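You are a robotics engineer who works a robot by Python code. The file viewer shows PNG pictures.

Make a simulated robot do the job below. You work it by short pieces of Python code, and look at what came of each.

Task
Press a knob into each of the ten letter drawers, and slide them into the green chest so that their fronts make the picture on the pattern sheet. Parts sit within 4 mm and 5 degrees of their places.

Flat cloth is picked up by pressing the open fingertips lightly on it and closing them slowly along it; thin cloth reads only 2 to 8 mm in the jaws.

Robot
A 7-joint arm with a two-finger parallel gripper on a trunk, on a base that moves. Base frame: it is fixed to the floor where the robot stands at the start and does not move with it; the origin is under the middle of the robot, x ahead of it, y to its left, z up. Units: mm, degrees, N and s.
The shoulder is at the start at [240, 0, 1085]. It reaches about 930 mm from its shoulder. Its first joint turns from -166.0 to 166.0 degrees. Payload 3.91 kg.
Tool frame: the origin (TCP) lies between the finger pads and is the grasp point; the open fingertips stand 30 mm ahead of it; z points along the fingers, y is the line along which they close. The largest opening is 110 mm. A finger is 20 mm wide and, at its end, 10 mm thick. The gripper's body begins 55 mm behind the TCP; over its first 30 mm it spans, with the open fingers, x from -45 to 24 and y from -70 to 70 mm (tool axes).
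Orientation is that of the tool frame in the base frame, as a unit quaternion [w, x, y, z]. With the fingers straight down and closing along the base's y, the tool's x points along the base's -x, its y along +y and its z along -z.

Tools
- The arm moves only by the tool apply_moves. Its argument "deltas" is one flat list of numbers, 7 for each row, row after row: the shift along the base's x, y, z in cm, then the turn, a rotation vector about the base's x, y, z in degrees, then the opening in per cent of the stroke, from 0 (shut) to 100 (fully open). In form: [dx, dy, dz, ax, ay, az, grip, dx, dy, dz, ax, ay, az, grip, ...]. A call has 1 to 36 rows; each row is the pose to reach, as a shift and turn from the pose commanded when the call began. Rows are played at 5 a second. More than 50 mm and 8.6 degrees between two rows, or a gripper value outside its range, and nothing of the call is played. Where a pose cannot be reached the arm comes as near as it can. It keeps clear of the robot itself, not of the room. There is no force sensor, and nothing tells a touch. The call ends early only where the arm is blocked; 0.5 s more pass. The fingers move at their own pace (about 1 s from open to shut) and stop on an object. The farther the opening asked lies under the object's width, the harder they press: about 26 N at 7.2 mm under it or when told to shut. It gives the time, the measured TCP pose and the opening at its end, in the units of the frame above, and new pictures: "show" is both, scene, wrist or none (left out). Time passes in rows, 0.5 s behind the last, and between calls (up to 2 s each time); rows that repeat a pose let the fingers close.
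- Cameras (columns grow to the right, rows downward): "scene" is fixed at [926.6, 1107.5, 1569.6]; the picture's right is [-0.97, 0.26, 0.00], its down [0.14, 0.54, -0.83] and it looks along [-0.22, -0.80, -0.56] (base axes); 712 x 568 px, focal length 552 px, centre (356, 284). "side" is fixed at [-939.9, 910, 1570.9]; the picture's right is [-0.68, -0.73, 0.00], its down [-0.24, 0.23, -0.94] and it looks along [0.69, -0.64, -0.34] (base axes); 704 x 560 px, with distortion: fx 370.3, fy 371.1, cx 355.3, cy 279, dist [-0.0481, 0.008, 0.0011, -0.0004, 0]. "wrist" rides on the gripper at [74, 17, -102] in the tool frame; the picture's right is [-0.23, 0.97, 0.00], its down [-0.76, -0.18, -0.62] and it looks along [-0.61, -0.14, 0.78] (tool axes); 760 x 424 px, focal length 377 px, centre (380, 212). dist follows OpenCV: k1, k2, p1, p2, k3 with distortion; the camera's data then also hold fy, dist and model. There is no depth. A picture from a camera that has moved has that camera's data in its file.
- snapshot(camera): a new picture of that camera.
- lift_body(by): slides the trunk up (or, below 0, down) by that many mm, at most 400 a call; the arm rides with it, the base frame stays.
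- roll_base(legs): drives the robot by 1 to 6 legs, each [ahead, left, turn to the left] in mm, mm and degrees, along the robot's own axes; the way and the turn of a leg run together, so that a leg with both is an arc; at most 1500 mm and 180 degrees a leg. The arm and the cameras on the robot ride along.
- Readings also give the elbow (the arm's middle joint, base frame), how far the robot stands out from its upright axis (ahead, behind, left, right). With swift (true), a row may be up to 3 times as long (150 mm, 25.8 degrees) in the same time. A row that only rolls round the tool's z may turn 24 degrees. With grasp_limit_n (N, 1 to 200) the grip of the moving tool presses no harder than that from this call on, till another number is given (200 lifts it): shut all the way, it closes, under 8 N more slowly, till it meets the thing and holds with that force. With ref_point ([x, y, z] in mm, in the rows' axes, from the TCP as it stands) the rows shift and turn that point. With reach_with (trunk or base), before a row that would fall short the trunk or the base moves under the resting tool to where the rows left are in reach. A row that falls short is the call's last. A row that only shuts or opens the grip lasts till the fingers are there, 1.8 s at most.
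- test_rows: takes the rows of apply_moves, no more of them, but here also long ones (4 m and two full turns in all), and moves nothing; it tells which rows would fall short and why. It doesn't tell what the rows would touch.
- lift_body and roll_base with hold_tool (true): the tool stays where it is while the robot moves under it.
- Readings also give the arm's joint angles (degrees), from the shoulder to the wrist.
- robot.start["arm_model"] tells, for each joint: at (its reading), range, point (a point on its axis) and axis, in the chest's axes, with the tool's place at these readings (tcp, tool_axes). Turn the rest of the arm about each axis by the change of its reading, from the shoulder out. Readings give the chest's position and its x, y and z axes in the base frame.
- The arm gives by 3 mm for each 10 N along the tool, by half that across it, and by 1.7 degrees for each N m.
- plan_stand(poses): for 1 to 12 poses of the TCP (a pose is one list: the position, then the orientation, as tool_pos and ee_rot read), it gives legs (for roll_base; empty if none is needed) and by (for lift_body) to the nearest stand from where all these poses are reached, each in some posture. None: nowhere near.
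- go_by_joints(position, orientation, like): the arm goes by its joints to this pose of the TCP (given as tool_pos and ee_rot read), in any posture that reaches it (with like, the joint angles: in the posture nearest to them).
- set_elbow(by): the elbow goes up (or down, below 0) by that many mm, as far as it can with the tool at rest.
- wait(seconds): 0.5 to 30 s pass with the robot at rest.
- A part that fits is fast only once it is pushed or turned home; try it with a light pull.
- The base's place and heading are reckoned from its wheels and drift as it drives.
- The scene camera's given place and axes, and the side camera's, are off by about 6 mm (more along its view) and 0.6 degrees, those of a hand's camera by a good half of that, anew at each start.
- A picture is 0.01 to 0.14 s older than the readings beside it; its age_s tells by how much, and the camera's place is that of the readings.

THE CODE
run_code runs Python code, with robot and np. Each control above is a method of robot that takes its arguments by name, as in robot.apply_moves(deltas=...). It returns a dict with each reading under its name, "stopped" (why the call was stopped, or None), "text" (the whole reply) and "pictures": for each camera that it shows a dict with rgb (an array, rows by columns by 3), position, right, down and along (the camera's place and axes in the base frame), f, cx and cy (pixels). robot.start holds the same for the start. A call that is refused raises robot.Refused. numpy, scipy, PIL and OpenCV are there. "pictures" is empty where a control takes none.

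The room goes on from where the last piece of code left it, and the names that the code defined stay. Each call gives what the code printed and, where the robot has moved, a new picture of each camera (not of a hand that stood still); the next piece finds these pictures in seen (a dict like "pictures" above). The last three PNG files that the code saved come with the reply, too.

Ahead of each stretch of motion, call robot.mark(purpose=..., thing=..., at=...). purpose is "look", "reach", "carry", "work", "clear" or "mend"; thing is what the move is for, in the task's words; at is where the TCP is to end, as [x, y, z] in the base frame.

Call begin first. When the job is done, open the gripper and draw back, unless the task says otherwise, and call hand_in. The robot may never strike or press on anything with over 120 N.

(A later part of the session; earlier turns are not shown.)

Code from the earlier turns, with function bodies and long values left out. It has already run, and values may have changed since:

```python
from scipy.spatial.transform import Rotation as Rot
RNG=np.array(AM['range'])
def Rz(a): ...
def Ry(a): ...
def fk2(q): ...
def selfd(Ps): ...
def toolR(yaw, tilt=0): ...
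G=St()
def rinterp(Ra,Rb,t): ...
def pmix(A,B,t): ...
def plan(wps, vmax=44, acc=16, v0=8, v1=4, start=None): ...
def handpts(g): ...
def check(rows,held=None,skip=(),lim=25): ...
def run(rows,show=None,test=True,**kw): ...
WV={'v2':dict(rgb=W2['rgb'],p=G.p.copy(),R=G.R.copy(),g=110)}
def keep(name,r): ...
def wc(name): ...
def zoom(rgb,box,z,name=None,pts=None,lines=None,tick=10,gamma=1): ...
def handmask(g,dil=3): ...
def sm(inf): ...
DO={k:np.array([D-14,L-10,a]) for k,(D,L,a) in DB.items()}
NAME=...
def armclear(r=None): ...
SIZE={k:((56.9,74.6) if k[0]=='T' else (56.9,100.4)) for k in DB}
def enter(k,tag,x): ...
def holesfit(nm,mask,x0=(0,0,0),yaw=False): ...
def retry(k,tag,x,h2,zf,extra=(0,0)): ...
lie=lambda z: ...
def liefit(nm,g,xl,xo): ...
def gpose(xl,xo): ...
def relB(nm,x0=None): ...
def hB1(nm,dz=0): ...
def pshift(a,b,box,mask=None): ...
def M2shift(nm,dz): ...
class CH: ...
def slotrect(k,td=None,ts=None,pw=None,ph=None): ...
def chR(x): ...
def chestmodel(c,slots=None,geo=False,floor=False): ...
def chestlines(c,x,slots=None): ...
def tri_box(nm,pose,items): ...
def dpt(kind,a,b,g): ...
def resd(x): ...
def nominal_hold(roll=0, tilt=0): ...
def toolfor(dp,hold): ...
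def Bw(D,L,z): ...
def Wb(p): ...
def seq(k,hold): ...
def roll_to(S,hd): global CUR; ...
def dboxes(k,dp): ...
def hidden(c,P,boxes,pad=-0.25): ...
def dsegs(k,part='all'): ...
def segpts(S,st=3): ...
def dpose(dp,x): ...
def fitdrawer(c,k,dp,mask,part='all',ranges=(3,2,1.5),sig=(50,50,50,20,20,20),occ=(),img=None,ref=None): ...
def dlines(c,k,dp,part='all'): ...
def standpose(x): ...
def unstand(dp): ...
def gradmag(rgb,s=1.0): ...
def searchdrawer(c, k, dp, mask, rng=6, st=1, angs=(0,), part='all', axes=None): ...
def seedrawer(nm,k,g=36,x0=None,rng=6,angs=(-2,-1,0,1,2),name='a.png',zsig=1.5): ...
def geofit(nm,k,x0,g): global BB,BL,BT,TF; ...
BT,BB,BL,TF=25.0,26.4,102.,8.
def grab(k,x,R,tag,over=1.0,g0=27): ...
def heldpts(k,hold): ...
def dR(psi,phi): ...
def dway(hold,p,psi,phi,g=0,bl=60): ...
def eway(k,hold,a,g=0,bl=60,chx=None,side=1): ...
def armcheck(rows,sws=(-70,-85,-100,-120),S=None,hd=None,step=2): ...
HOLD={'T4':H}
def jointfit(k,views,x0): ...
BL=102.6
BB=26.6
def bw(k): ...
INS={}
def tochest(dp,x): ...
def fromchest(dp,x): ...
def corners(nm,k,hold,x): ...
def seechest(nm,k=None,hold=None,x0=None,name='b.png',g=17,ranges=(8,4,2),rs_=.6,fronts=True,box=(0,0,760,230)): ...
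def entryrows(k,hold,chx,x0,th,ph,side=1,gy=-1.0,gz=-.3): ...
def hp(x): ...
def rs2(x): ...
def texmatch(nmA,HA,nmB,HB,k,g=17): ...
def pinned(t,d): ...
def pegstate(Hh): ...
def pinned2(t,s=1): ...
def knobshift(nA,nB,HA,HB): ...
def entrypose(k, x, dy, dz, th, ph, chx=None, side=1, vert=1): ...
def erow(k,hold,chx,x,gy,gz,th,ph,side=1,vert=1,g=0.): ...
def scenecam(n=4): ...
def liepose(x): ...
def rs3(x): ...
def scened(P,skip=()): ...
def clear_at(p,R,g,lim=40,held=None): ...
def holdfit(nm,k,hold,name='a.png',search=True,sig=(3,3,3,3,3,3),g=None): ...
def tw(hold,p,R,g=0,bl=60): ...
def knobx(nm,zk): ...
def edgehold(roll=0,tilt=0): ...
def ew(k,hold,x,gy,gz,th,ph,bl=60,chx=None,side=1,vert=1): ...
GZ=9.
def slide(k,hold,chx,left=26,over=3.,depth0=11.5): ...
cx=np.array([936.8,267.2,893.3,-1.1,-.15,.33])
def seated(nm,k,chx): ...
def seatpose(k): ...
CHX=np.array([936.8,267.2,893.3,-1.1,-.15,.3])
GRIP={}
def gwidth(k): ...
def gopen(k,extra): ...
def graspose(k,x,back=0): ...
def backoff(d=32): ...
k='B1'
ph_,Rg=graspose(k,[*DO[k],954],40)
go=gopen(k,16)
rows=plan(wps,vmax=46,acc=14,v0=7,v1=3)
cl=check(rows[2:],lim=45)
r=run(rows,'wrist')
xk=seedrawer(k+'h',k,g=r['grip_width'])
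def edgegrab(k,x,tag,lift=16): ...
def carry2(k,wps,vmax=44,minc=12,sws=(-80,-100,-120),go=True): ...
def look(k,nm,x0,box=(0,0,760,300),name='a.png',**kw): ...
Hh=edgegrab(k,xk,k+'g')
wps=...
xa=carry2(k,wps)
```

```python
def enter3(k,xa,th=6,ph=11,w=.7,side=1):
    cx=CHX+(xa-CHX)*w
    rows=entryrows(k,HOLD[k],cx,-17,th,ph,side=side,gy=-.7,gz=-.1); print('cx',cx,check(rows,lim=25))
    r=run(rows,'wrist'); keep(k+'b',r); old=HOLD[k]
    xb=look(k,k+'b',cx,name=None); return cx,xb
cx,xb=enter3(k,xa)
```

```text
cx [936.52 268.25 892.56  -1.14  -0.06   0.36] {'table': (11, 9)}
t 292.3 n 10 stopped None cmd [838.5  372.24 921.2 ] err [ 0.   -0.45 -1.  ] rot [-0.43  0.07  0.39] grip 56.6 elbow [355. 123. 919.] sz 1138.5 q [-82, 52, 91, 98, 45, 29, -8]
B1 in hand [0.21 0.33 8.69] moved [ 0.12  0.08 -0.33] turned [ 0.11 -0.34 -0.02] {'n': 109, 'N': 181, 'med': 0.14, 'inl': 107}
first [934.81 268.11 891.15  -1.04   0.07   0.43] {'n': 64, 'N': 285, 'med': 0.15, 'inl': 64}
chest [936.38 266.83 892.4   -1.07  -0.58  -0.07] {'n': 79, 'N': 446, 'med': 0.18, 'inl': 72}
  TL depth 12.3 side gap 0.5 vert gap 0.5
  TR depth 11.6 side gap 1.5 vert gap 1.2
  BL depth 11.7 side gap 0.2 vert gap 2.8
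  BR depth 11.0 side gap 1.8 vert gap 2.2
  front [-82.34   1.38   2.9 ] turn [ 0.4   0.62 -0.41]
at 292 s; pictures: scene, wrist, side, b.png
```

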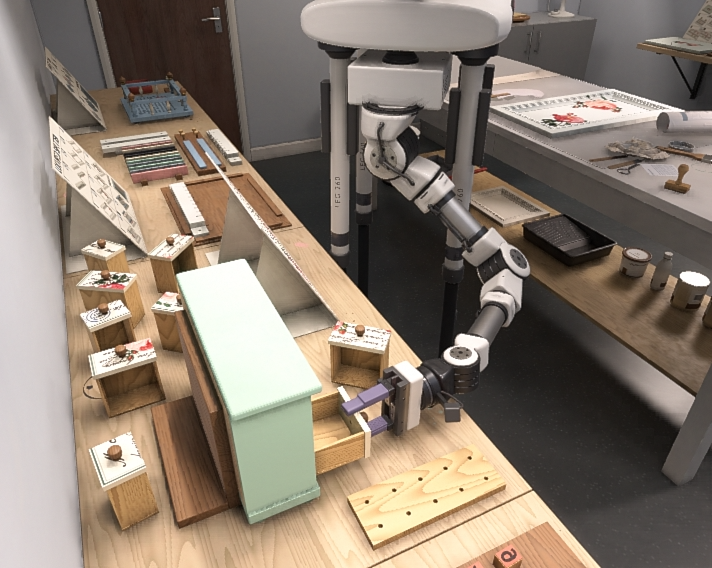

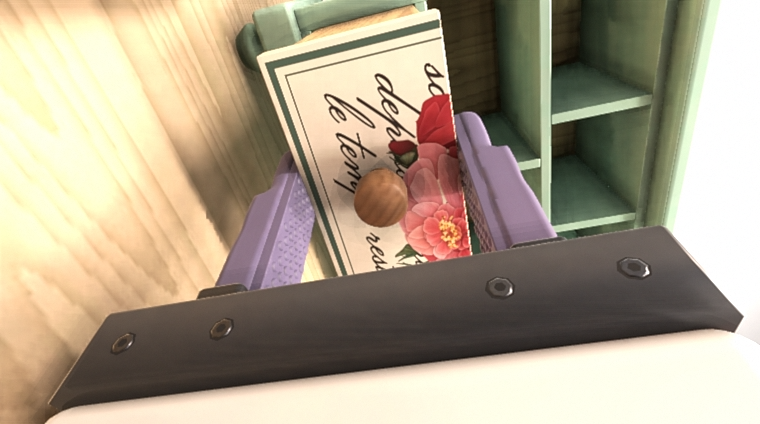

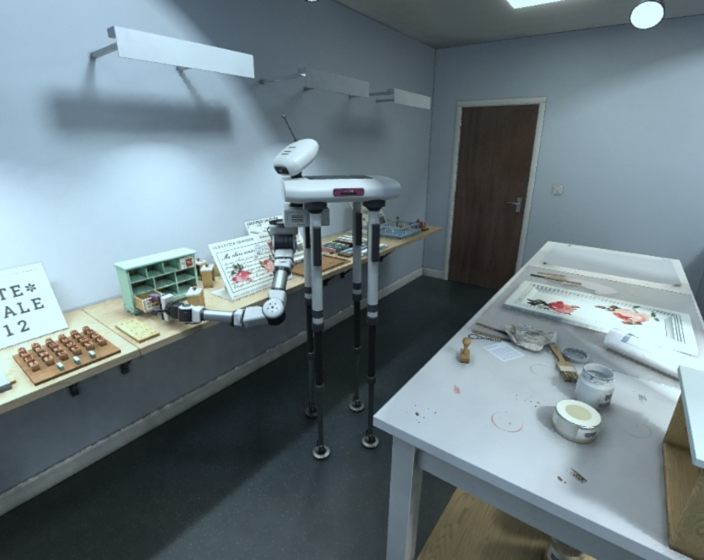

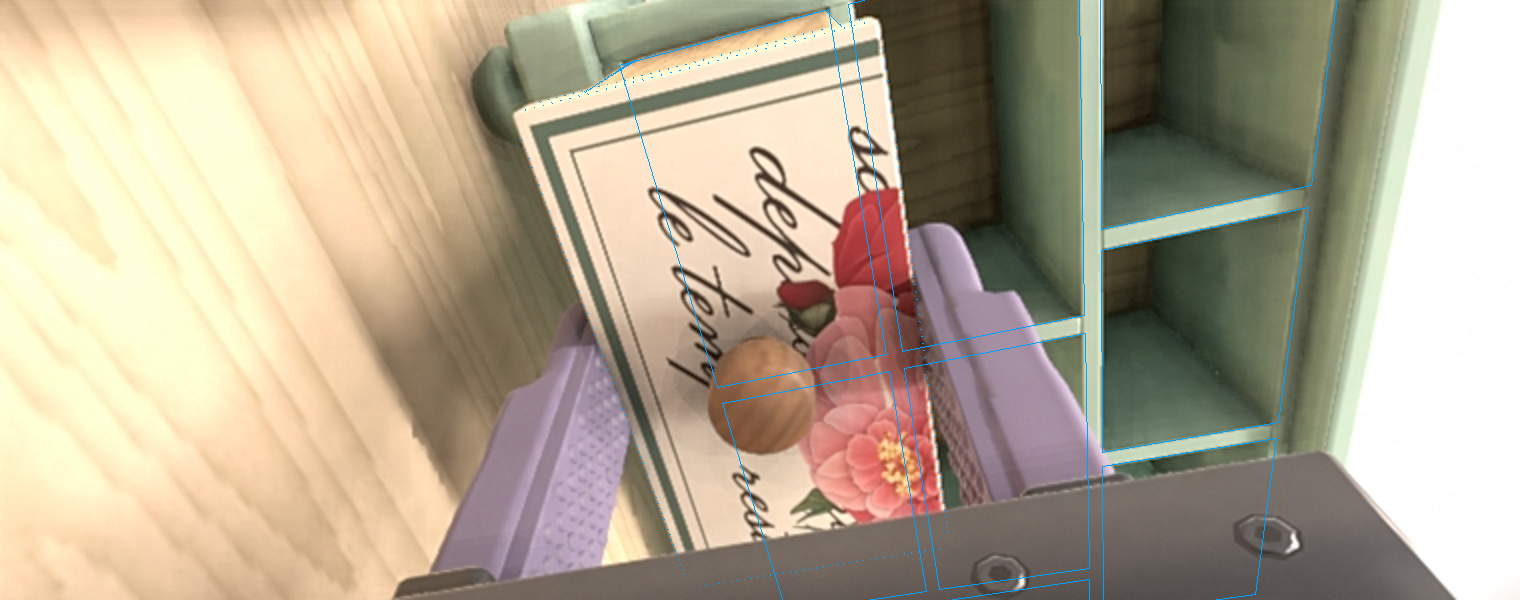

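```python
def home(k,cx,left=27,over=2.):
    rows=slide(k,HOLD[k],cx,left=left,over=over); print(len(rows),check(rows,lim=25))
    robot.mark(purpose='work',thing='drawer '+NAME[k],at=Bw(*rows[-1][0]).tolist())
    r=run(rows,'wrist'); keep(k+'p',r)
    return seated(k+'p',k,cx+[over,0,0,0,0,0])
_=home(k,np.array([936.5,267.9,892.6,-1.12,-.1,.3]),left=28,over=1.2)
```

```text
19 {'table': (10, 18), 'chest': (4, 18), 'M2': (11, 18)}
t 297.6 n 19 stopped None cmd [901.75 370.52 921.13] err [-2.64  1.51  0.97] rot [-0.17  0.2   0.04] grip 38.3 elbow [395. 149. 921.] sz 1138.7 q [-72, 53, 89, 94, 45, 23, -9]
first [939.4  268.28 891.43  -0.9   -0.04   0.52] {'n': 63, 'N': 314, 'med': 0.18, 'inl': 60}
chest [939.77 267.7  892.11  -1.36   0.01   0.53] {'n': 85, 'N': 484, 'med': 0.21, 'inl': 66}
B1 off its seat [ 0.86 -2.51 -1.34] turn [-0.05  0.06  1.29] {'n': 54, 'N': 120, 'med': 0.12, 'inl': 51} front in tool [-5.6  -2.24 32.23]
at 298 s; pictures: scene, wrist, side, a.png
```

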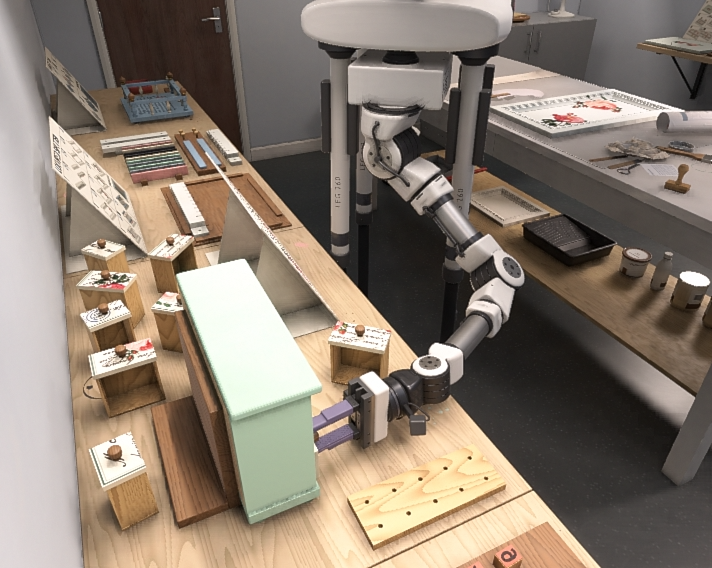

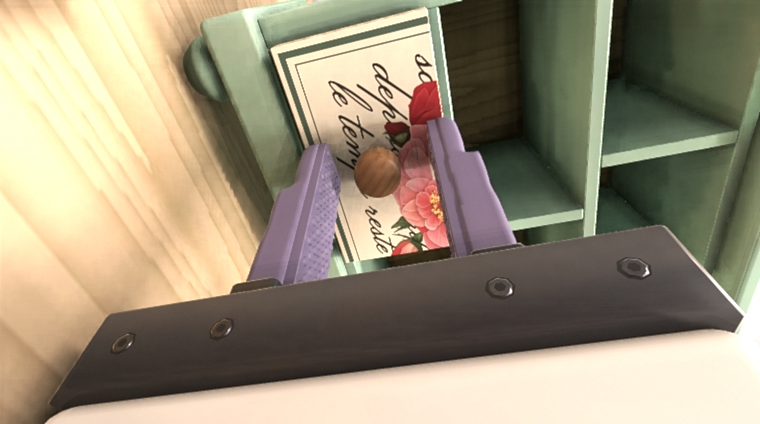

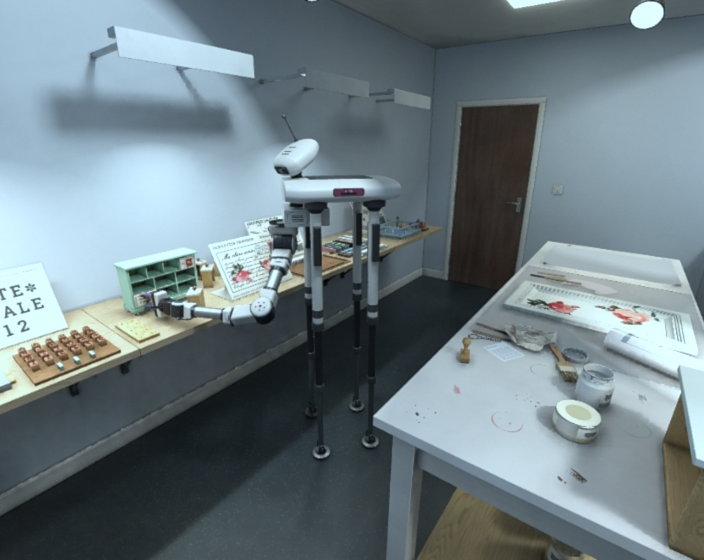

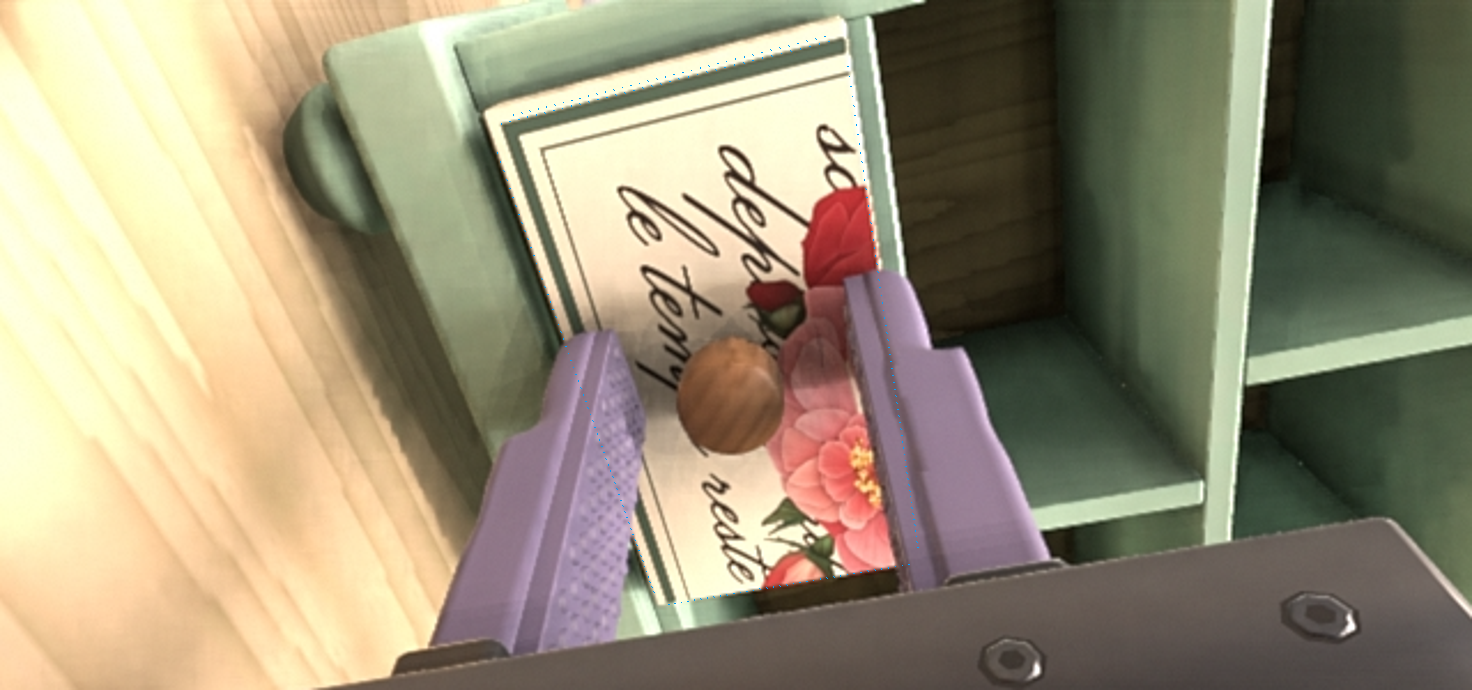

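```python
k='M2'; GRIP[k]=(0,0); DO[k]=np.array([765.8,225.3,47.]); ph_,Rg=graspose(k,[*DO[k],954],40); go=100
wps=[backoff(),((835,372,990),rinterp(G.R,Rg,.3),70,50),((785,290,1045),rinterp(G.R,Rg,.8),go,60),((ph_[0]+2,ph_[1]+8,1030),rinterp(G.R,Rg,.98),go,30),(ph_,Rg,go)]
rows=plan(wps,vmax=46,acc=14,v0=7,v1=3); cl=check(rows[2:],lim=45); print(len(rows),cl); armcheck(rows,(-80,-110))
assert min(v[0] for v in cl.values())>9
robot.mark(purpose='reach',thing='drawer '+NAME[k],at=Bw(*graspose(k,[*DO[k],954])[0]).tolist())
r=run(rows,'wrist'); keep(k+'h',r); print(armclear())
xk=seedrawer(k+'h',k,g=r['grip_width'])
```

```text
18 {'table': (25, 0), 'chest': (20, 0), 'M2': (19, 15), 'in B1': (6, 0)}
-80 {'up': ('sheet', 276, 0), 'el': ('table', 265, 0), 'fo': ('table', 23, 0)} q6 23 85 q7 -52 67
-110 {'up': ('table', 232, 0), 'el': ('table', 212, 0), 'fo': ('table', 23, 0)} q6 20 111 q7 -54 12
dist 424 544
Traceback (most recent call last):
  File "code145", line 5, in <module>
    assert min(v[0] for v in cl.values())>9
           ^^^^^^^^^^^^^^^^^^^^^^^^^^^^^^^^
AssertionError
at 298 s; pictures: none, as the robot has not moved
```

```python
def check2(rows,held=None,skip=(),lim=45,first=1):
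    best={}
    for i in range(first,len(rows)):
        for t in(.5,1):
            p,R,g=pmix(rows[i-1],rows[i],t); P=handpts(max(g,15) if held is None else gwidth(k)/1.1)
            if held is not None: P=np.vstack([P,held])
            for a,v in scened(P@R.T+p,skip).items():
                if v<best.get(a,(lim,0))[0]: best[a]=(round(float(v)),i)
    return best
cl=check2(rows,first=2); print(cl)
assert min(v[0] for v in cl.values())>8
robot.mark(purpose='reach',thing='drawer '+NAME[k],at=Bw(*graspose(k,[*DO[k],954])[0]).tolist())
r=run(rows,'wrist'); keep(k+'h',r); print(armclear())
xk=seedrawer(k+'h',k,g=r['grip_width'])
```

```text
{'table': (26, 2), 'chest': (32, 2), 'M2': (19, 17), 'in B1': (14, 2)}
t 301.6 n 18 stopped None cmd [ 765.8  225.3 1003. ] err [-0.34  0.1  -2.3 ] rot [ 0.14 -0.07  0.2 ] grip 109.6 elbow [ 407.  212. 1243.] sz 1139.0 q [-65, 107, 89, 119, 75, 83, -51]
({'upper': ('table', 272), 'elbow': ('M2', 347), 'fore': ('chest', 150)}, 'swivel', -76, 'dist', 427, array([ 514., -114., 1139.]))
M2 seen [766.15 225.4   47.26 955.78] tilt [0.13 0.72] {'n': 190, 'N': 222, 'med': 0.19, 'inl': 163}
at 302 s; pictures: scene, wrist, side, a.png
```

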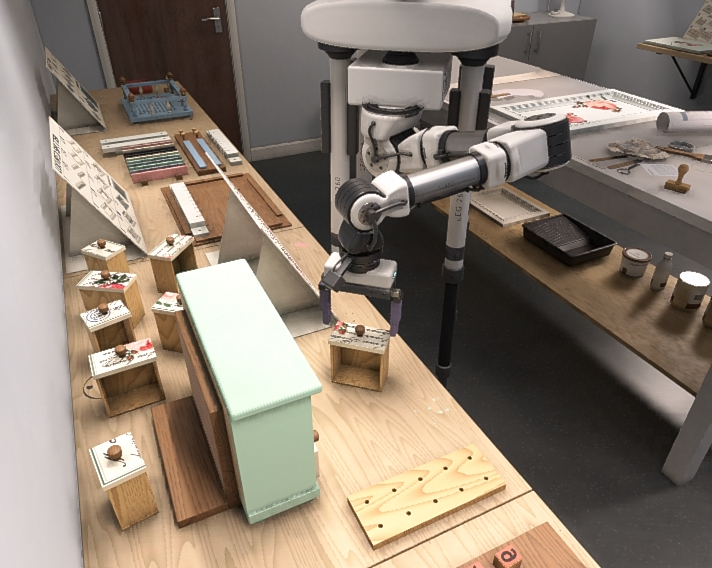

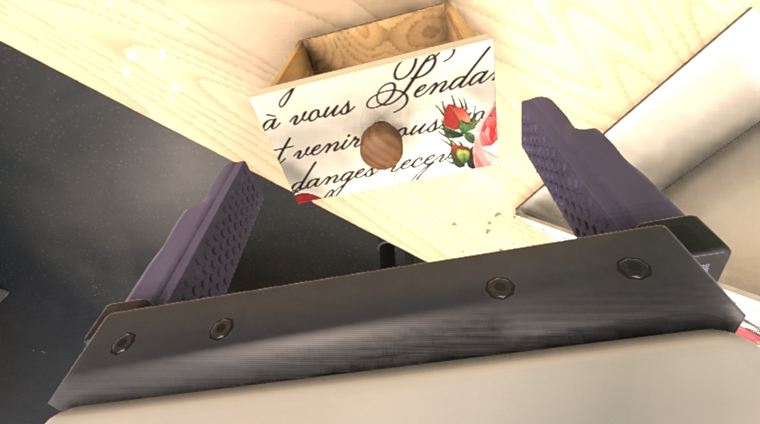

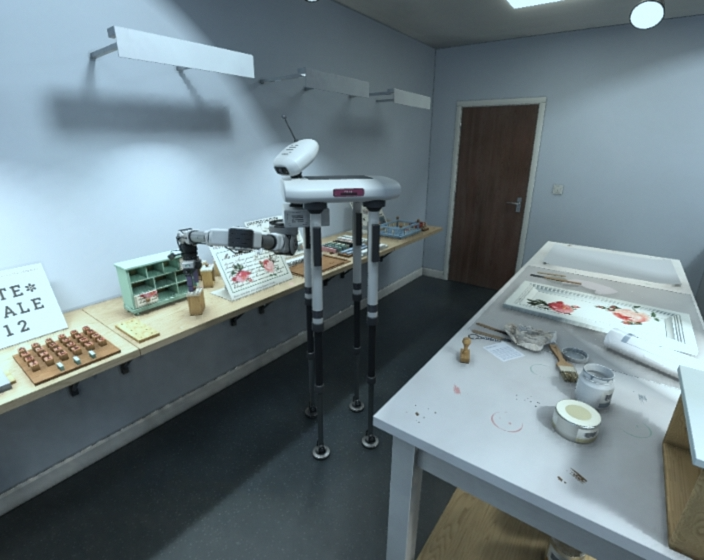

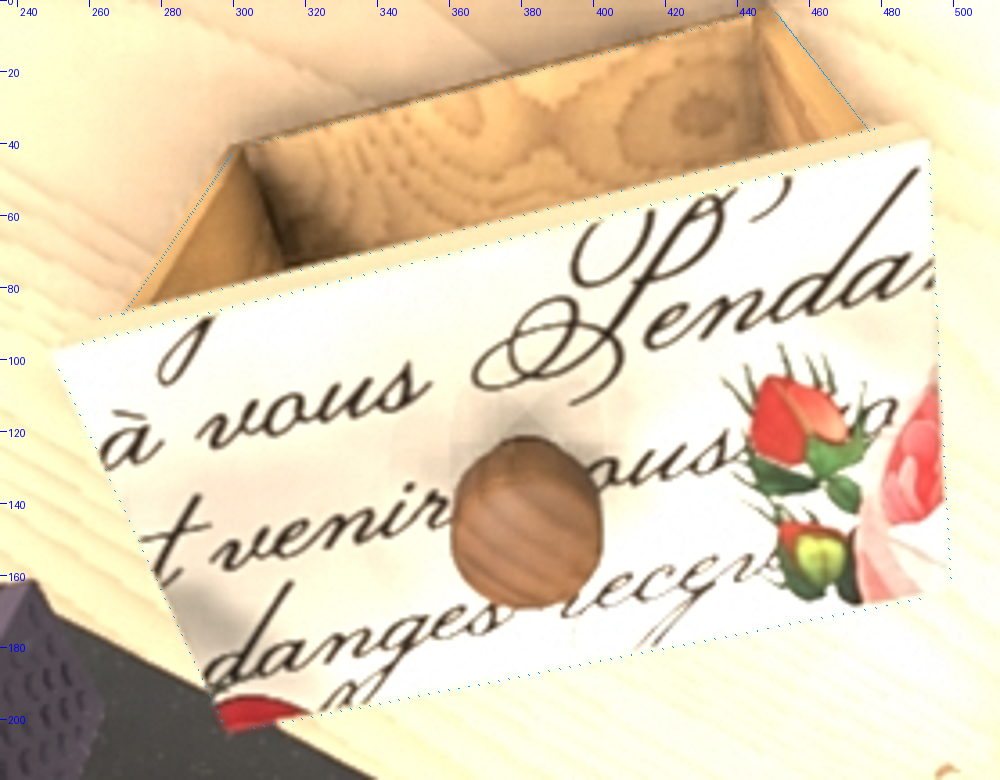

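```python
def carry2(k,wps,vmax=44,minc=12,sws=(-80,-100,-120),go=True):
    rows=plan(wps,vmax=vmax,acc=10,v0=5,v1=3); hp=heldpts(k,HOLD[k])
    cl=check2(rows,hp); print(len(rows),cl); armcheck(rows,sws)
    assert min([99]+[v[0] for a,v in cl.items() if a not in('chest',) and a[:2]!='in'])>minc and min([99]+[v[0] for v in cl.values()])>4
    if not go: return rows
    robot.mark(purpose='carry',thing='drawer '+NAME[k],at=Bw(*rows[-1][0]).tolist())
    r=run(rows,'wrist'); keep(k+'a',r); print(armclear())
    assert abs(r['grip_width']-gwidth(k))<2
    return look(k,k+'a',CHX)
Hh=edgegrab(k,xk,k+'g')
wps=[dway(Hh,(768,236,1005),34,78,bl=40),dway(Hh,(783,265,1022),8,42),ew(k,Hh,-17,3,3.4,6,11)]
xa=carry2(k,wps)
```

```text
t 304.8 n 11 stopped None cmd [766.15 225.4  979.89] err [ 0.77 -0.89 -1.29] rot [-0.07 -0.14  0.45] grip 100.3 elbow [ 407.  218. 1233.] sz 1139.1 q [-64, 106, 92, 119, 77, 81, -52]
M2 in hand [-0.63  0.06  9.95] moved [-0.63  0.06  0.95] turned [-0.02 -0.27  0.31] {'n': 175, 'N': 224, 'med': 0.19, 'inl': 143}
18 {'table': (22, 1), 'chest': (17, 17), 'in B1': (20, 17), 'in T4': (36, 17)}
-80 {'up': ('sheet', 276, 0), 'el': ('table', 368, 0), 'fo': ('chest', 140, 0)} q6 19 83 q7 -52 105
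-100 {'up': ('sheet', 276, 0), 'el': ('table', 283, 0), 'fo': ('chest', 140, 0)} q6 30 101 q7 -53 70
-120 {'up': ('table', 219, 0), 'el': ('table', 192, 0), 'fo': ('chest', 140, 0)} q6 44 118 q7 -51 53
dist 367 439
t 308.6 n 18 stopped None cmd [ 800.24  279.61 1001.9 ] err [-1.67  0.9   1.2 ] rot [-0.13 -0.04  0.4 ] grip 100.3 elbow [315. 103. 933.] sz 1139.0 q [-89, 54, 83, 117, 68, 48, 49]
({'upper': ('table', 248), 'elbow': ('table', 265), 'fore': ('table', 147)}, 'swivel', -124, 'dist', 437, array([ 514., -114., 1139.]))
M2 in hand [-0.59  0.02 10.29] moved [ 0.04 -0.03  0.35] turned [-0.04  0.19  0.03] {'n': 169, 'N': 224, 'med': 0.13, 'inl': 164}
first [937.8  265.86 891.68  -1.42  -0.02   0.13] {'n': 119, 'N': 191, 'med': 0.09, 'inl': 115}
chest [937.79 265.86 891.65  -1.43  -0.01   0.13] {'n': 178, 'N': 361, 'med': 0.11, 'inl': 174}
  TL depth -18.2 side gap 2.2 vert gap 1.3
  TR depth -27.7 side gap 0.3 vert gap 1.7
  BL depth -27.7 side gap 1.1 vert gap 2.9
  BR depth -37.2 side gap 1.4 vert gap 2.6
  front [-119.26    9.56   20.63] turn [ 0.74 10.67 -5.68]
at 309 s; pictures: scene, wrist, side, c.png, a.png, b.png
```

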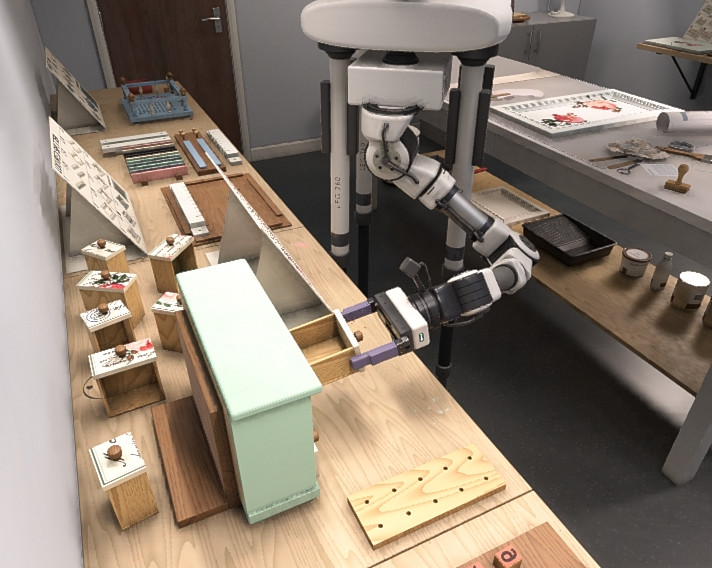

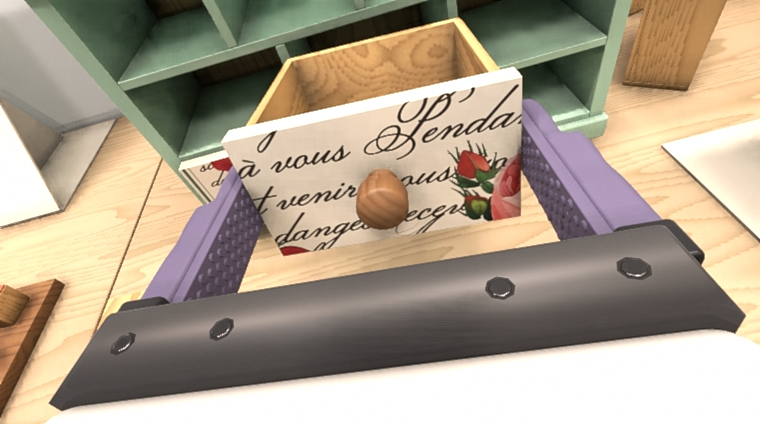

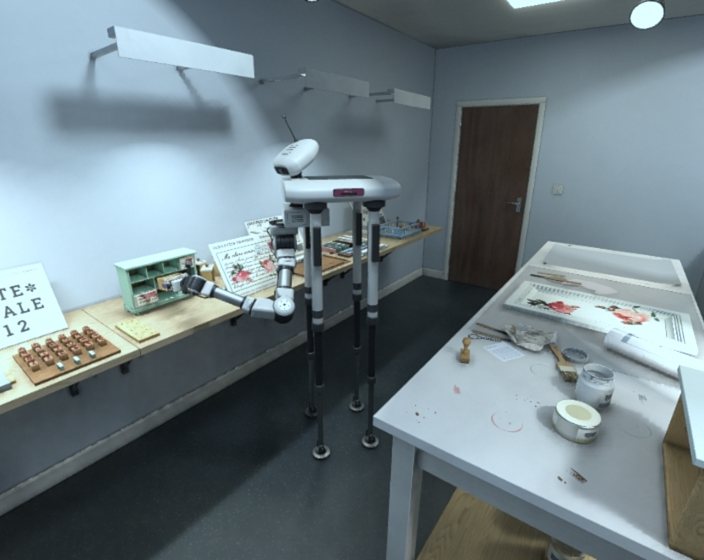

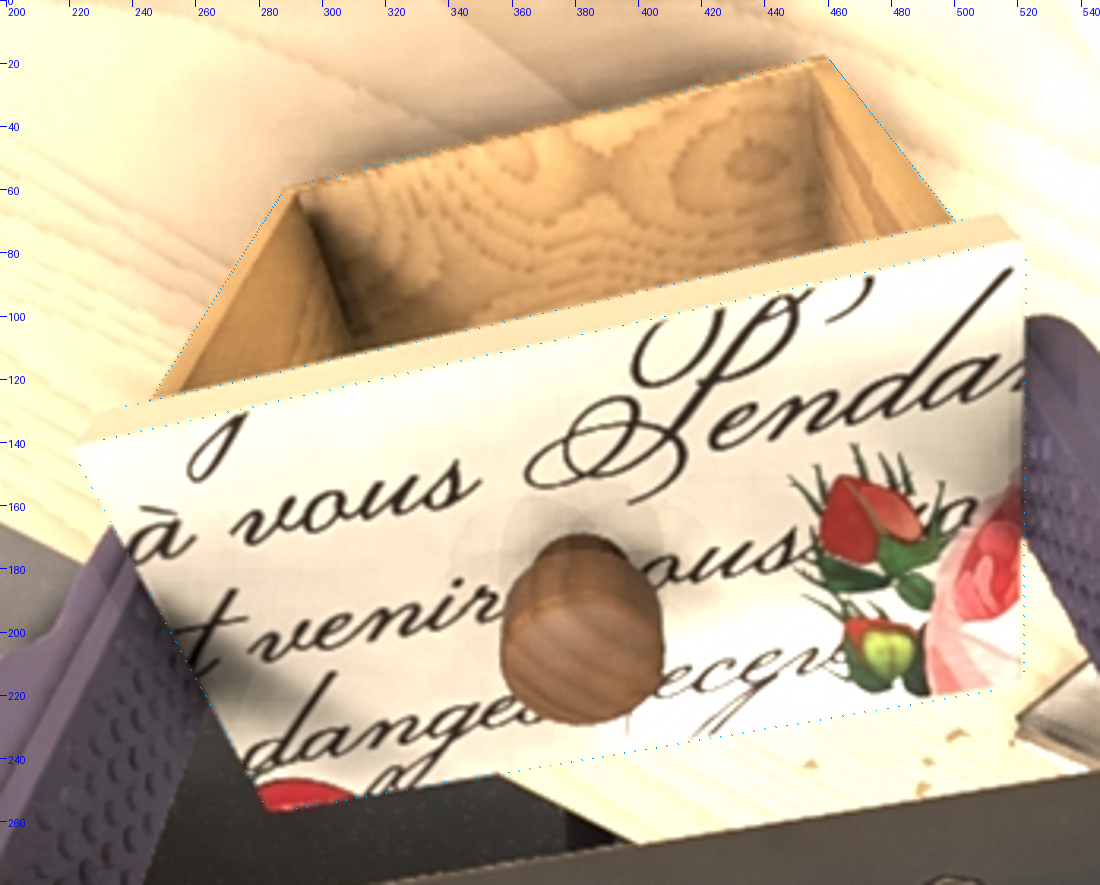

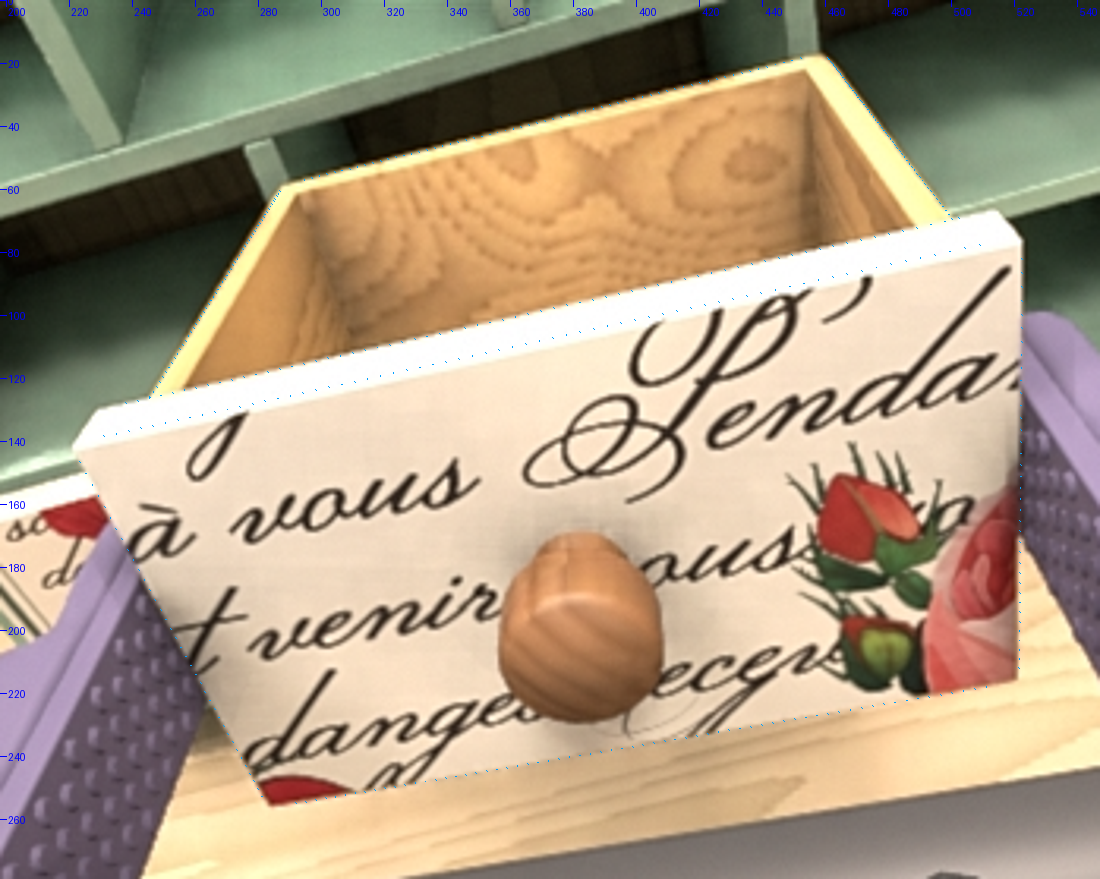

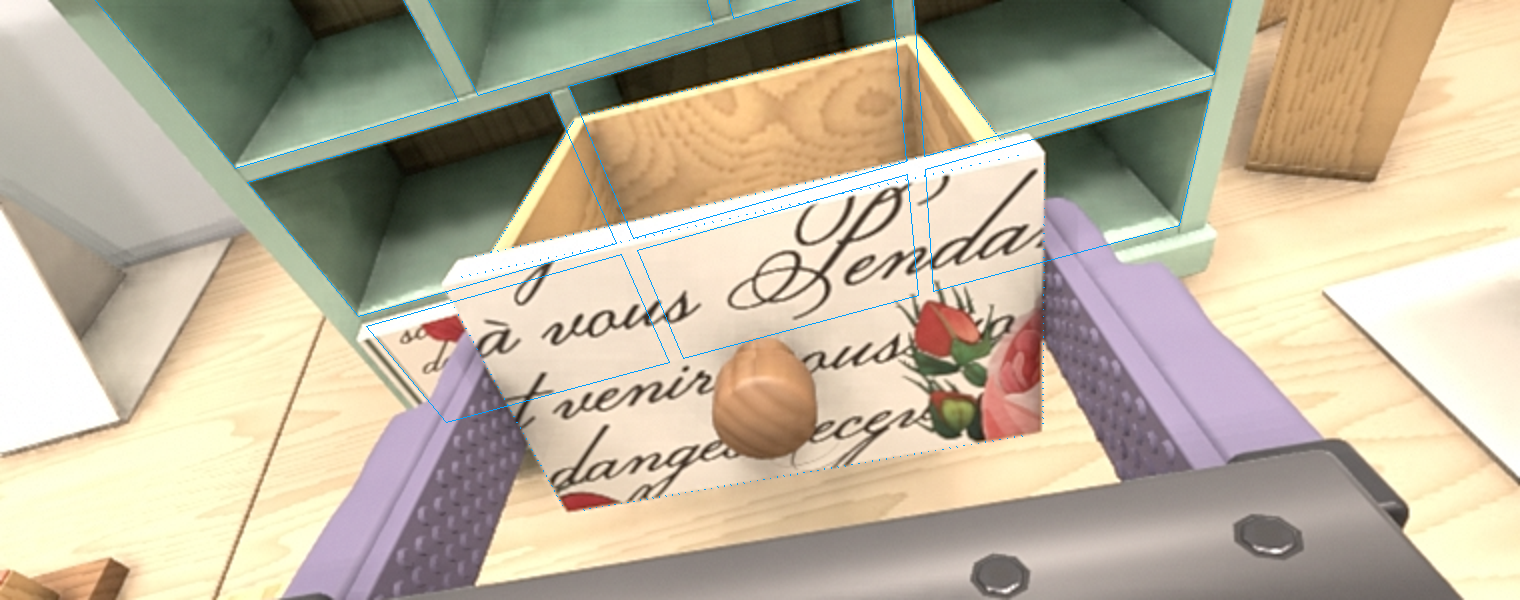

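```python
def entered(k,xb):
    v=WV[k+'b']; Hh=HOLD[k]; p,R=tochest((v['p']+v['R']@Hh[0],v['R']@Hh[1]),xb)
    d=min((p+R@[X,s*bw(k),-BL])[0] for X in(BT,-BB) for s in(1,-1)); e=Wb(v['r']['tool_pos'])-v['p']
    turn=np.linalg.norm(np.degrees(Rot.from_matrix(R@Ry(90)).as_rotvec()))
    return d>7.5 and e[0]>-4 and turn<1.6 and abs(v['g']-gwidth(k))<1.5
def finish(k,xa,left=27,over=2.,**kw):
    cx,xb=enter3(k,xa,**kw)
    if not entered(k,xb): print('NOT ENTERED'); return
    c2=(cx+xb)/2*.8+CHX*.2; c2[3:]=(cx[3:]+CHX[3:])/2
    return home(k,c2,left,over)
_=finish(k,xa,left=19)
```

```text
cx [937.49 266.26 892.14  -1.33  -0.05   0.18] {}
t 310.8 n 10 stopped None cmd [836.03 268.35 980.82] err [-0.46  1.71  1.58] rot [-0.44 -0.21  0.38] grip 100.3 elbow [352.  69. 875.] sz 1139.0 q [-90, 43, 88, 117, 72, 38, 54]
M2 in hand [-0.57  0.02 10.18] moved [ 0.02 -0.   -0.12] turned [-0.    0.11 -0.03] {'n': 132, 'N': 224, 'med': 0.11, 'inl': 127}
first [936.31 266.22 892.35  -1.41  -0.05   0.42] {'n': 131, 'N': 203, 'med': 0.12, 'inl': 128}
chest [936.28 266.24 892.32  -1.41  -0.04   0.42] {'n': 217, 'N': 401, 'med': 0.12, 'inl': 212}
  TL depth 12.4 side gap 0.4 vert gap 1.8
  TR depth 12.6 side gap 1.6 vert gap 1.3
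  BL depth 12.5 side gap 0.7 vert gap 1.6
  BR depth 12.7 side gap 1.3 vert gap 2.0
  front [-81.44   0.29   0.87] turn [-0.27 -0.12  0.09]
17 {'chest': (5, 16), 'in T4': (25, 8), 'in B1': (22, 8)}
t 315.5 n 17 stopped None cmd [900.71 266.85 981.21] err [-2.89  0.91 -0.11] rot [-0.52 -0.11  0.27] grip 82.1 elbow [383. 110. 885.] sz 1139.1 q [-78, 45, 86, 113, 77, 30, 50]
first [939.21 266.92 892.72  -1.22   0.01   0.45] {'n': 123, 'N': 221, 'med': 0.16, 'inl': 116}
chest [939.2  266.94 892.74  -1.24  -0.     0.46] {'n': 201, 'N': 368, 'med': 0.15, 'inl': 194}
M2 off its seat [-0.42  0.39 -0.02] turn [-0.25 -1.07 -0.45] {'n': 104, 'N': 135, 'med': 0.29, 'inl': 73} front in tool [-1.38 -0.59 29.46]
at 316 s; pictures: scene, wrist, side, b.png, a.png
```

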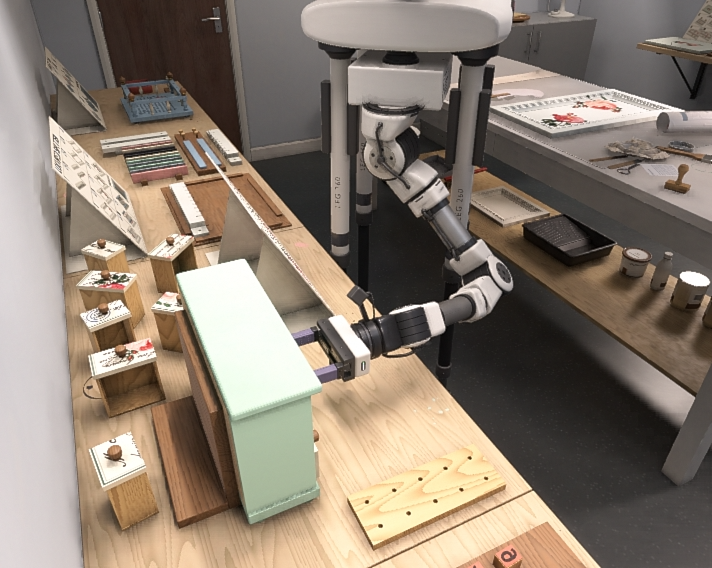

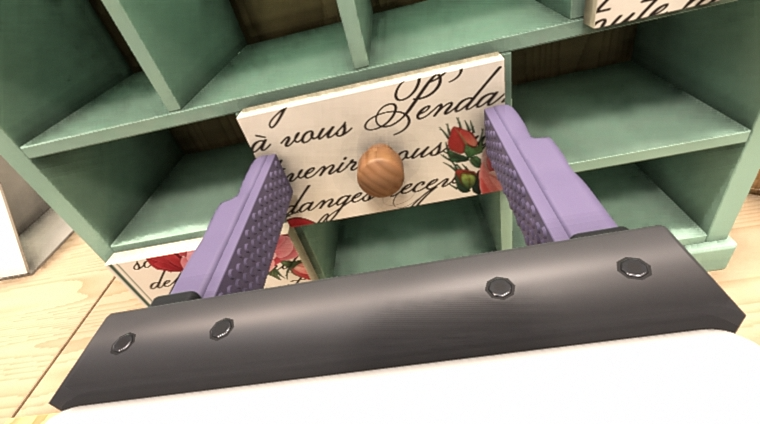

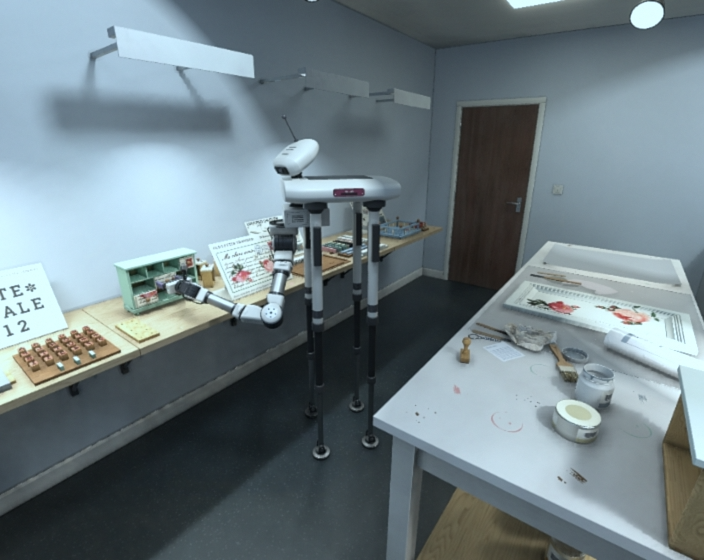

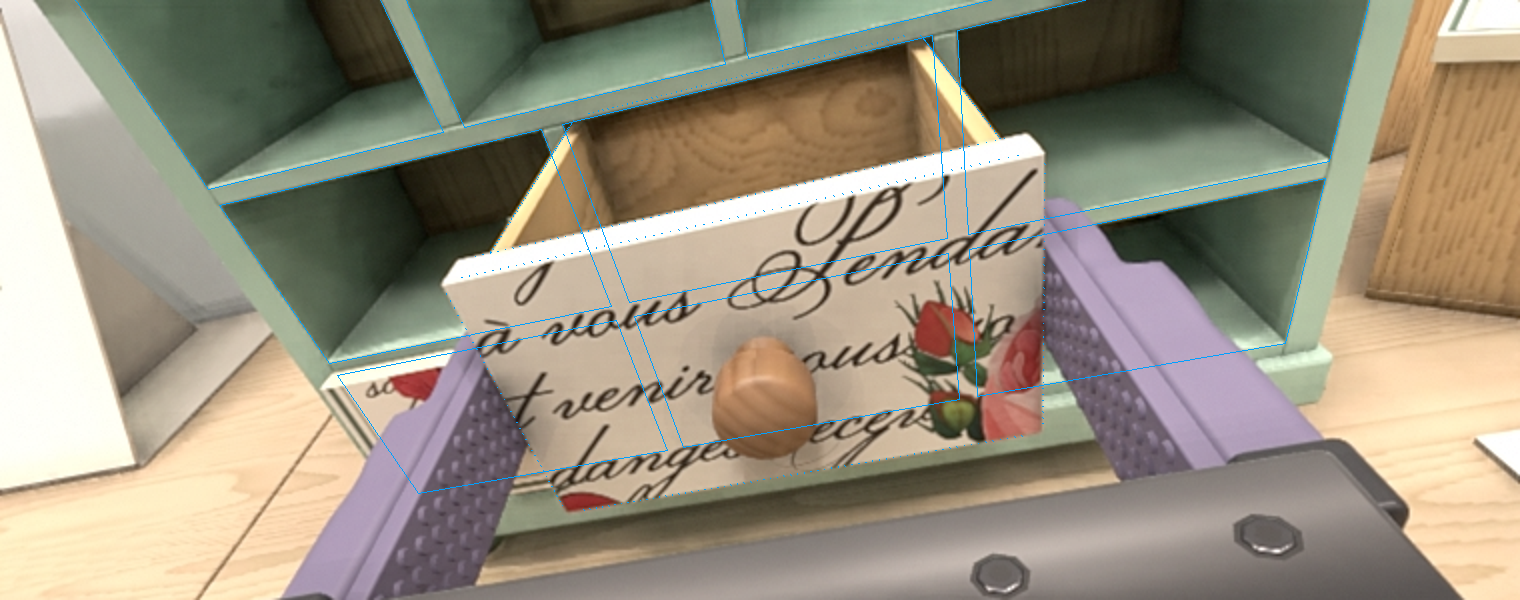

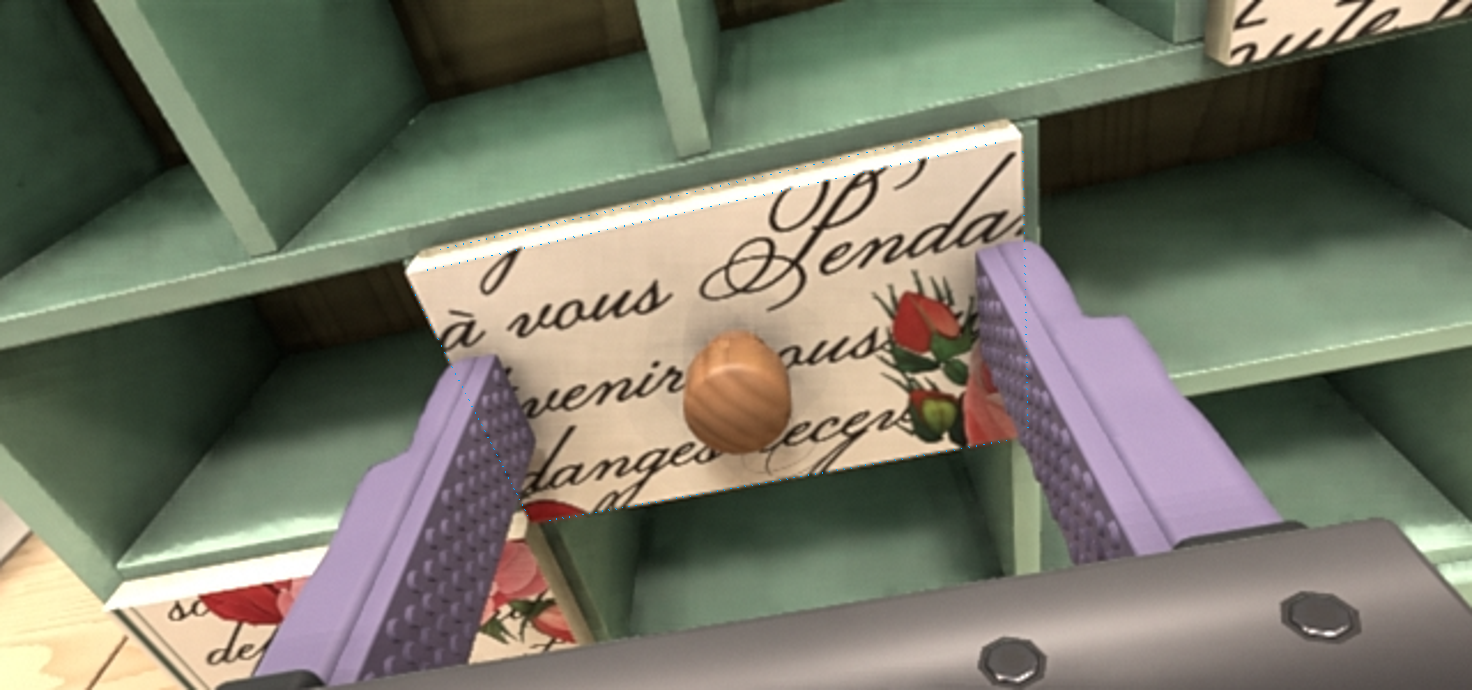

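```python
def jac(q):
    p,R,_,_=fk2(q); J=np.zeros((6,7))
    for i in range(7):
        dq=q.copy(); dq[i]+=.01; p2,R2,_,_=fk2(dq); J[:3,i]=(p2-p)/np.radians(.01); J[3:,i]=Rot.from_matrix(R2@R.T).as_rotvec()/np.radians(.01)
    return J,p,R
def follow(q,poses,S,hd,w=np.ones(7),sub=3):
    q=np.array(q,float); Rh=Rz(hd); out=[]; p0,R0,_,_=fk2(q); prev=(Rh@p0+S,Rh@R0,0)
    for P in poses:
        P=(P[0],P[1],0)
        for t in np.arange(1,sub+1)/sub:
            pt,Rt,_=pmix(prev,P,t); pt=Rh.T@(pt-S); Rt=Rh.T@Rt
            for it in range(2):
                J,p,R=jac(q); e=np.r_[(pt-p)/300,Rot.from_matrix(Rt@R.T).as_rotvec()]; J=J.copy(); J[:3]/=300; Wi=np.diag(1/w)
                q=q+np.degrees(Wi@J.T@np.linalg.solve(J@Wi@J.T+1e-5*np.eye(6),e))
        prev=P; out.append(q.copy())
    return out
def elb(q,S,hd): return Rz(hd)@fk2(q)[2]+S
for a,b in(('T4a','T4b'),('T4b','T4c'),('T4c','T4d'),('T4d','T4e'),('T4e','P1'),('P2','L1'),('L2','L3'),('L3','K1'),('K2','K3'),('T4k','T4m'),('T4n','T4o'),('T4o','T4p'),('T4p','B1h'),('B1p','M2h'),('M2g','M2a'),('M2a','M2b'),('M2b','M2p')):
    qa=np.array(WV[a]['r']['joint angles']); qb=np.array(WV[b]['r']['joint angles']); S=np.array([515,-114,WV[b]['r']['chest position'][2]])
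    pa,Ra,_,_=fk2(qa); pb,Rb,_,_=fk2(qb); Rh=Rz(49.4)
    ps=[pmix((Rh@pa+S,Rh@Ra,0),(Rh@pb+S,Rh@Rb,0),t) for t in np.linspace(0,1,13)[1:]]
    qe=follow(qa,ps,S,49.4,sub=2)[-1]; print(a,b,'real',elb(qb,S,49.4).round(),qb.round(),'pred',elb(qe,S,49.4).round(),qe.round())
```

```text
T4a T4b real [ 241.   90. 1028.] [-100.   72.  106.  142.   58.    8.   13.] pred [ 241.   90. 1029.] [-100.   72.  106.  142.   57.    8.   14.]
T4b T4c real [ 253.  134. 1171.] [-93.  95. 102. 142.  51.   4.   3.] pred [ 253.  134. 1171.] [-93.  95. 102. 142.  52.   4.   3.]
T4c T4d real [ 281.  140. 1254.] [-89. 108. 100. 142.  46.   4.  -2.] pred [ 281.  140. 1254.] [-89. 108. 100. 142.  47.   4.  -2.]
T4d T4e real [268.  35. 928.] [-106.   54.  105.  134.   47.   28.   30.] pred [269.  33. 925.] [-107.   54.  105.  134.   48.   29.   29.]
T4e P1 real [ 504.  247. 1163.] [-48.  94. 103.  56.  80.  82. -13.] pred [ 530.  240. 1219.] [-43. 105. 127.  56.  55.  70.  -8.]
P2 L1 real [ 505.  242. 1207.] [-48. 101.  99.  84.  60.  82. -91.] pred [ 505.  243. 1202.] [-48. 100.  98.  84.  62.  82. -92.]
L2 L3 real [288.  65. 930.] [-99.  52.  78. 107.  70.  64.  55.] pred [256.  74. 978.] [-101.   62.   86.  107.   60.   55.   60.]
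L3 K1 real [ 503.  247. 1136.] [-48.  88.  91.  55.  91.  88.  92.] pred [ 503.  247. 1135.] [-48.  88.  90.  55.  91.  89.  93.]
K2 K3 real [ 374.  218. 1175.] [-69.  94.  84. 100.  85.  95. 105.] pred [ 374.  218. 1178.] [-69.  94.  85. 100.  84.  95. 105.]
T4k T4m real [ 254.  116. 1037.] [-95.  74.  91. 138.  65.  27.  36.] pred [ 262.  110. 1006.] [-95.  69.  89. 138.  71.  32.  31.]
T4n T4o real [ 272.  147. 1080.] [-89.  82. 107. 140.  79.  -6.  28.] pred [ 272.  147. 1079.] [-89.  82. 107. 140.  79.  -6.  29.]
T4o T4p real [ 352.  209. 1145.] [-73.  93. 110. 136.  61. -21.  40.] pred [ 352.  209. 1148.] [-73.  94. 110. 136.  61. -22.  39.]
T4p B1h real [ 469.  240. 1195.] [-54.  99.  91.  81.  74.  92.  98.] pred [ 469.  240. 1199.] [-54. 100.  92.  81.  73.  91.  98.]
B1p M2h real [ 406.  215. 1244.] [-65. 107.  89. 119.  75.  83. -51.] pred [ 453.  154. 1374.] [-61. 132. 107. 119.  56.  59. -39.]
M2g M2a real [316. 106. 932.] [-89.  54.  83. 117.  68.  48.  49.] pred [313. 108. 936.] [-90.  55.  84. 117.  67.  47.  50.]
M2a M2b real [350.  71. 876.] [-90.  43.  88. 117.  72.  38.  54.] pred [350.  71. 875.] [-90.  43.  88. 117.  72.  38.  54.]
M2b M2p real [385. 110. 887.] [-78.  45.  86. 113.  77.  30.  50.] pred [385. 110. 886.] [-78.  45.  86. 113.  77.  30.  50.]
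at 316 s; pictures: none, as the robot has not moved
```

```python
def shoulder(): return Wb(np.array(CUR['chest position'])+100*np.array(CUR['chest axes'][0])),CUR['robot x, y, heading'][2]-10.7
def simulate(rows,q0=None,verbose=True,S=None,hd=None):
    S0,h0=shoulder(); S=S0 if S is None else S; hd=h0 if hd is None else hd
    qs=follow(CUR['joint angles'] if q0 is None else q0,rows,S,hd,sub=2); best={}; t=np.linspace(0,1,14)[:,None]; Rh=Rz(hd)
    for i,q in enumerate(qs):
        _,_,E,W=fk2(q); sd=selfd(np.vstack([(E*t)[6:],E+(W-E)*t])).min()-45; E=Rh@E+S; W=Rh@W+S
        for nm,P,rad in(('up',S+(E-S)*t,45),('el',E[None],68),('fo',E+(W-E)*t,45)):
            d=scened(P); o=min(d,key=d.get)
            if d[o]-rad<best.get(nm,(0,999))[1]: best[nm]=(o,round(d[o]-rad),i)
        if sd<best.get('self',(0,999))[1]: best['self']=('',round(sd),i)
    Q=np.array(qs); mg=np.minimum(Q-RNG[:,0],RNG[:,1]-Q).min(0); step=np.abs(np.diff(Q,axis=0)).max() if len(Q)>1 else 0
    if verbose: print(' arm',best,'margins',mg.round(),'step',round(step),'end q',Q[-1].round(),'elbow',E.round())
    return Q,best,mg
def reachrows(k,via,back=40,extra=16,fr=None):
    ph_,Rg=graspose(k,[*DO[k],954],back); go=gopen(k,extra); wps=[backoff()]
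    for i,v in enumerate(via):
        R=v[1] if not np.isscalar(v[1]) else rinterp(G.R,Rg,v[1]); wps.append((v[0],R,go if i else (G.g+go)/2,v[2] if len(v)>2 else 100))
    wps+=[(ph_+[0,0,70],Rg,go,50),(ph_,Rg,go)]
    rows=plan(wps,vmax=47,acc=15,v0=7,v1=3); cl=check2(rows,first=2); print(len(rows),cl); Q,best,mg=simulate(rows)
    return rows,cl,Q,best,mg
k='B3'; GRIP[k]=(0,0)
rows,cl,Q,best,mg=reachrows(k,[((835,240,1075),toolR(-12,-68),50),((850,170,1170),toolR(-45,-35)),((1000,20,1150),toolR(-115,-3))])
```

```text
26 {'chest': (35, 6), 'in T4': (40, 2), 'in M2': (30, 2), 'sheet': (10, 15), 'B3': (19, 25)}
 arm {'up': ('sheet', 160, 25), 'el': ('sheet', 140, 25), 'fo': ('sheet', 40, 25), 'self': ('', 62, 1)} margins [81. 16. 59. 26. 83. 15. 79.] step 9 end q [-11.  99.  88.  98.  81.  91.  93.] elbow [ 719.  178. 1197.]
at 316 s; pictures: none, as the robot has not moved
```

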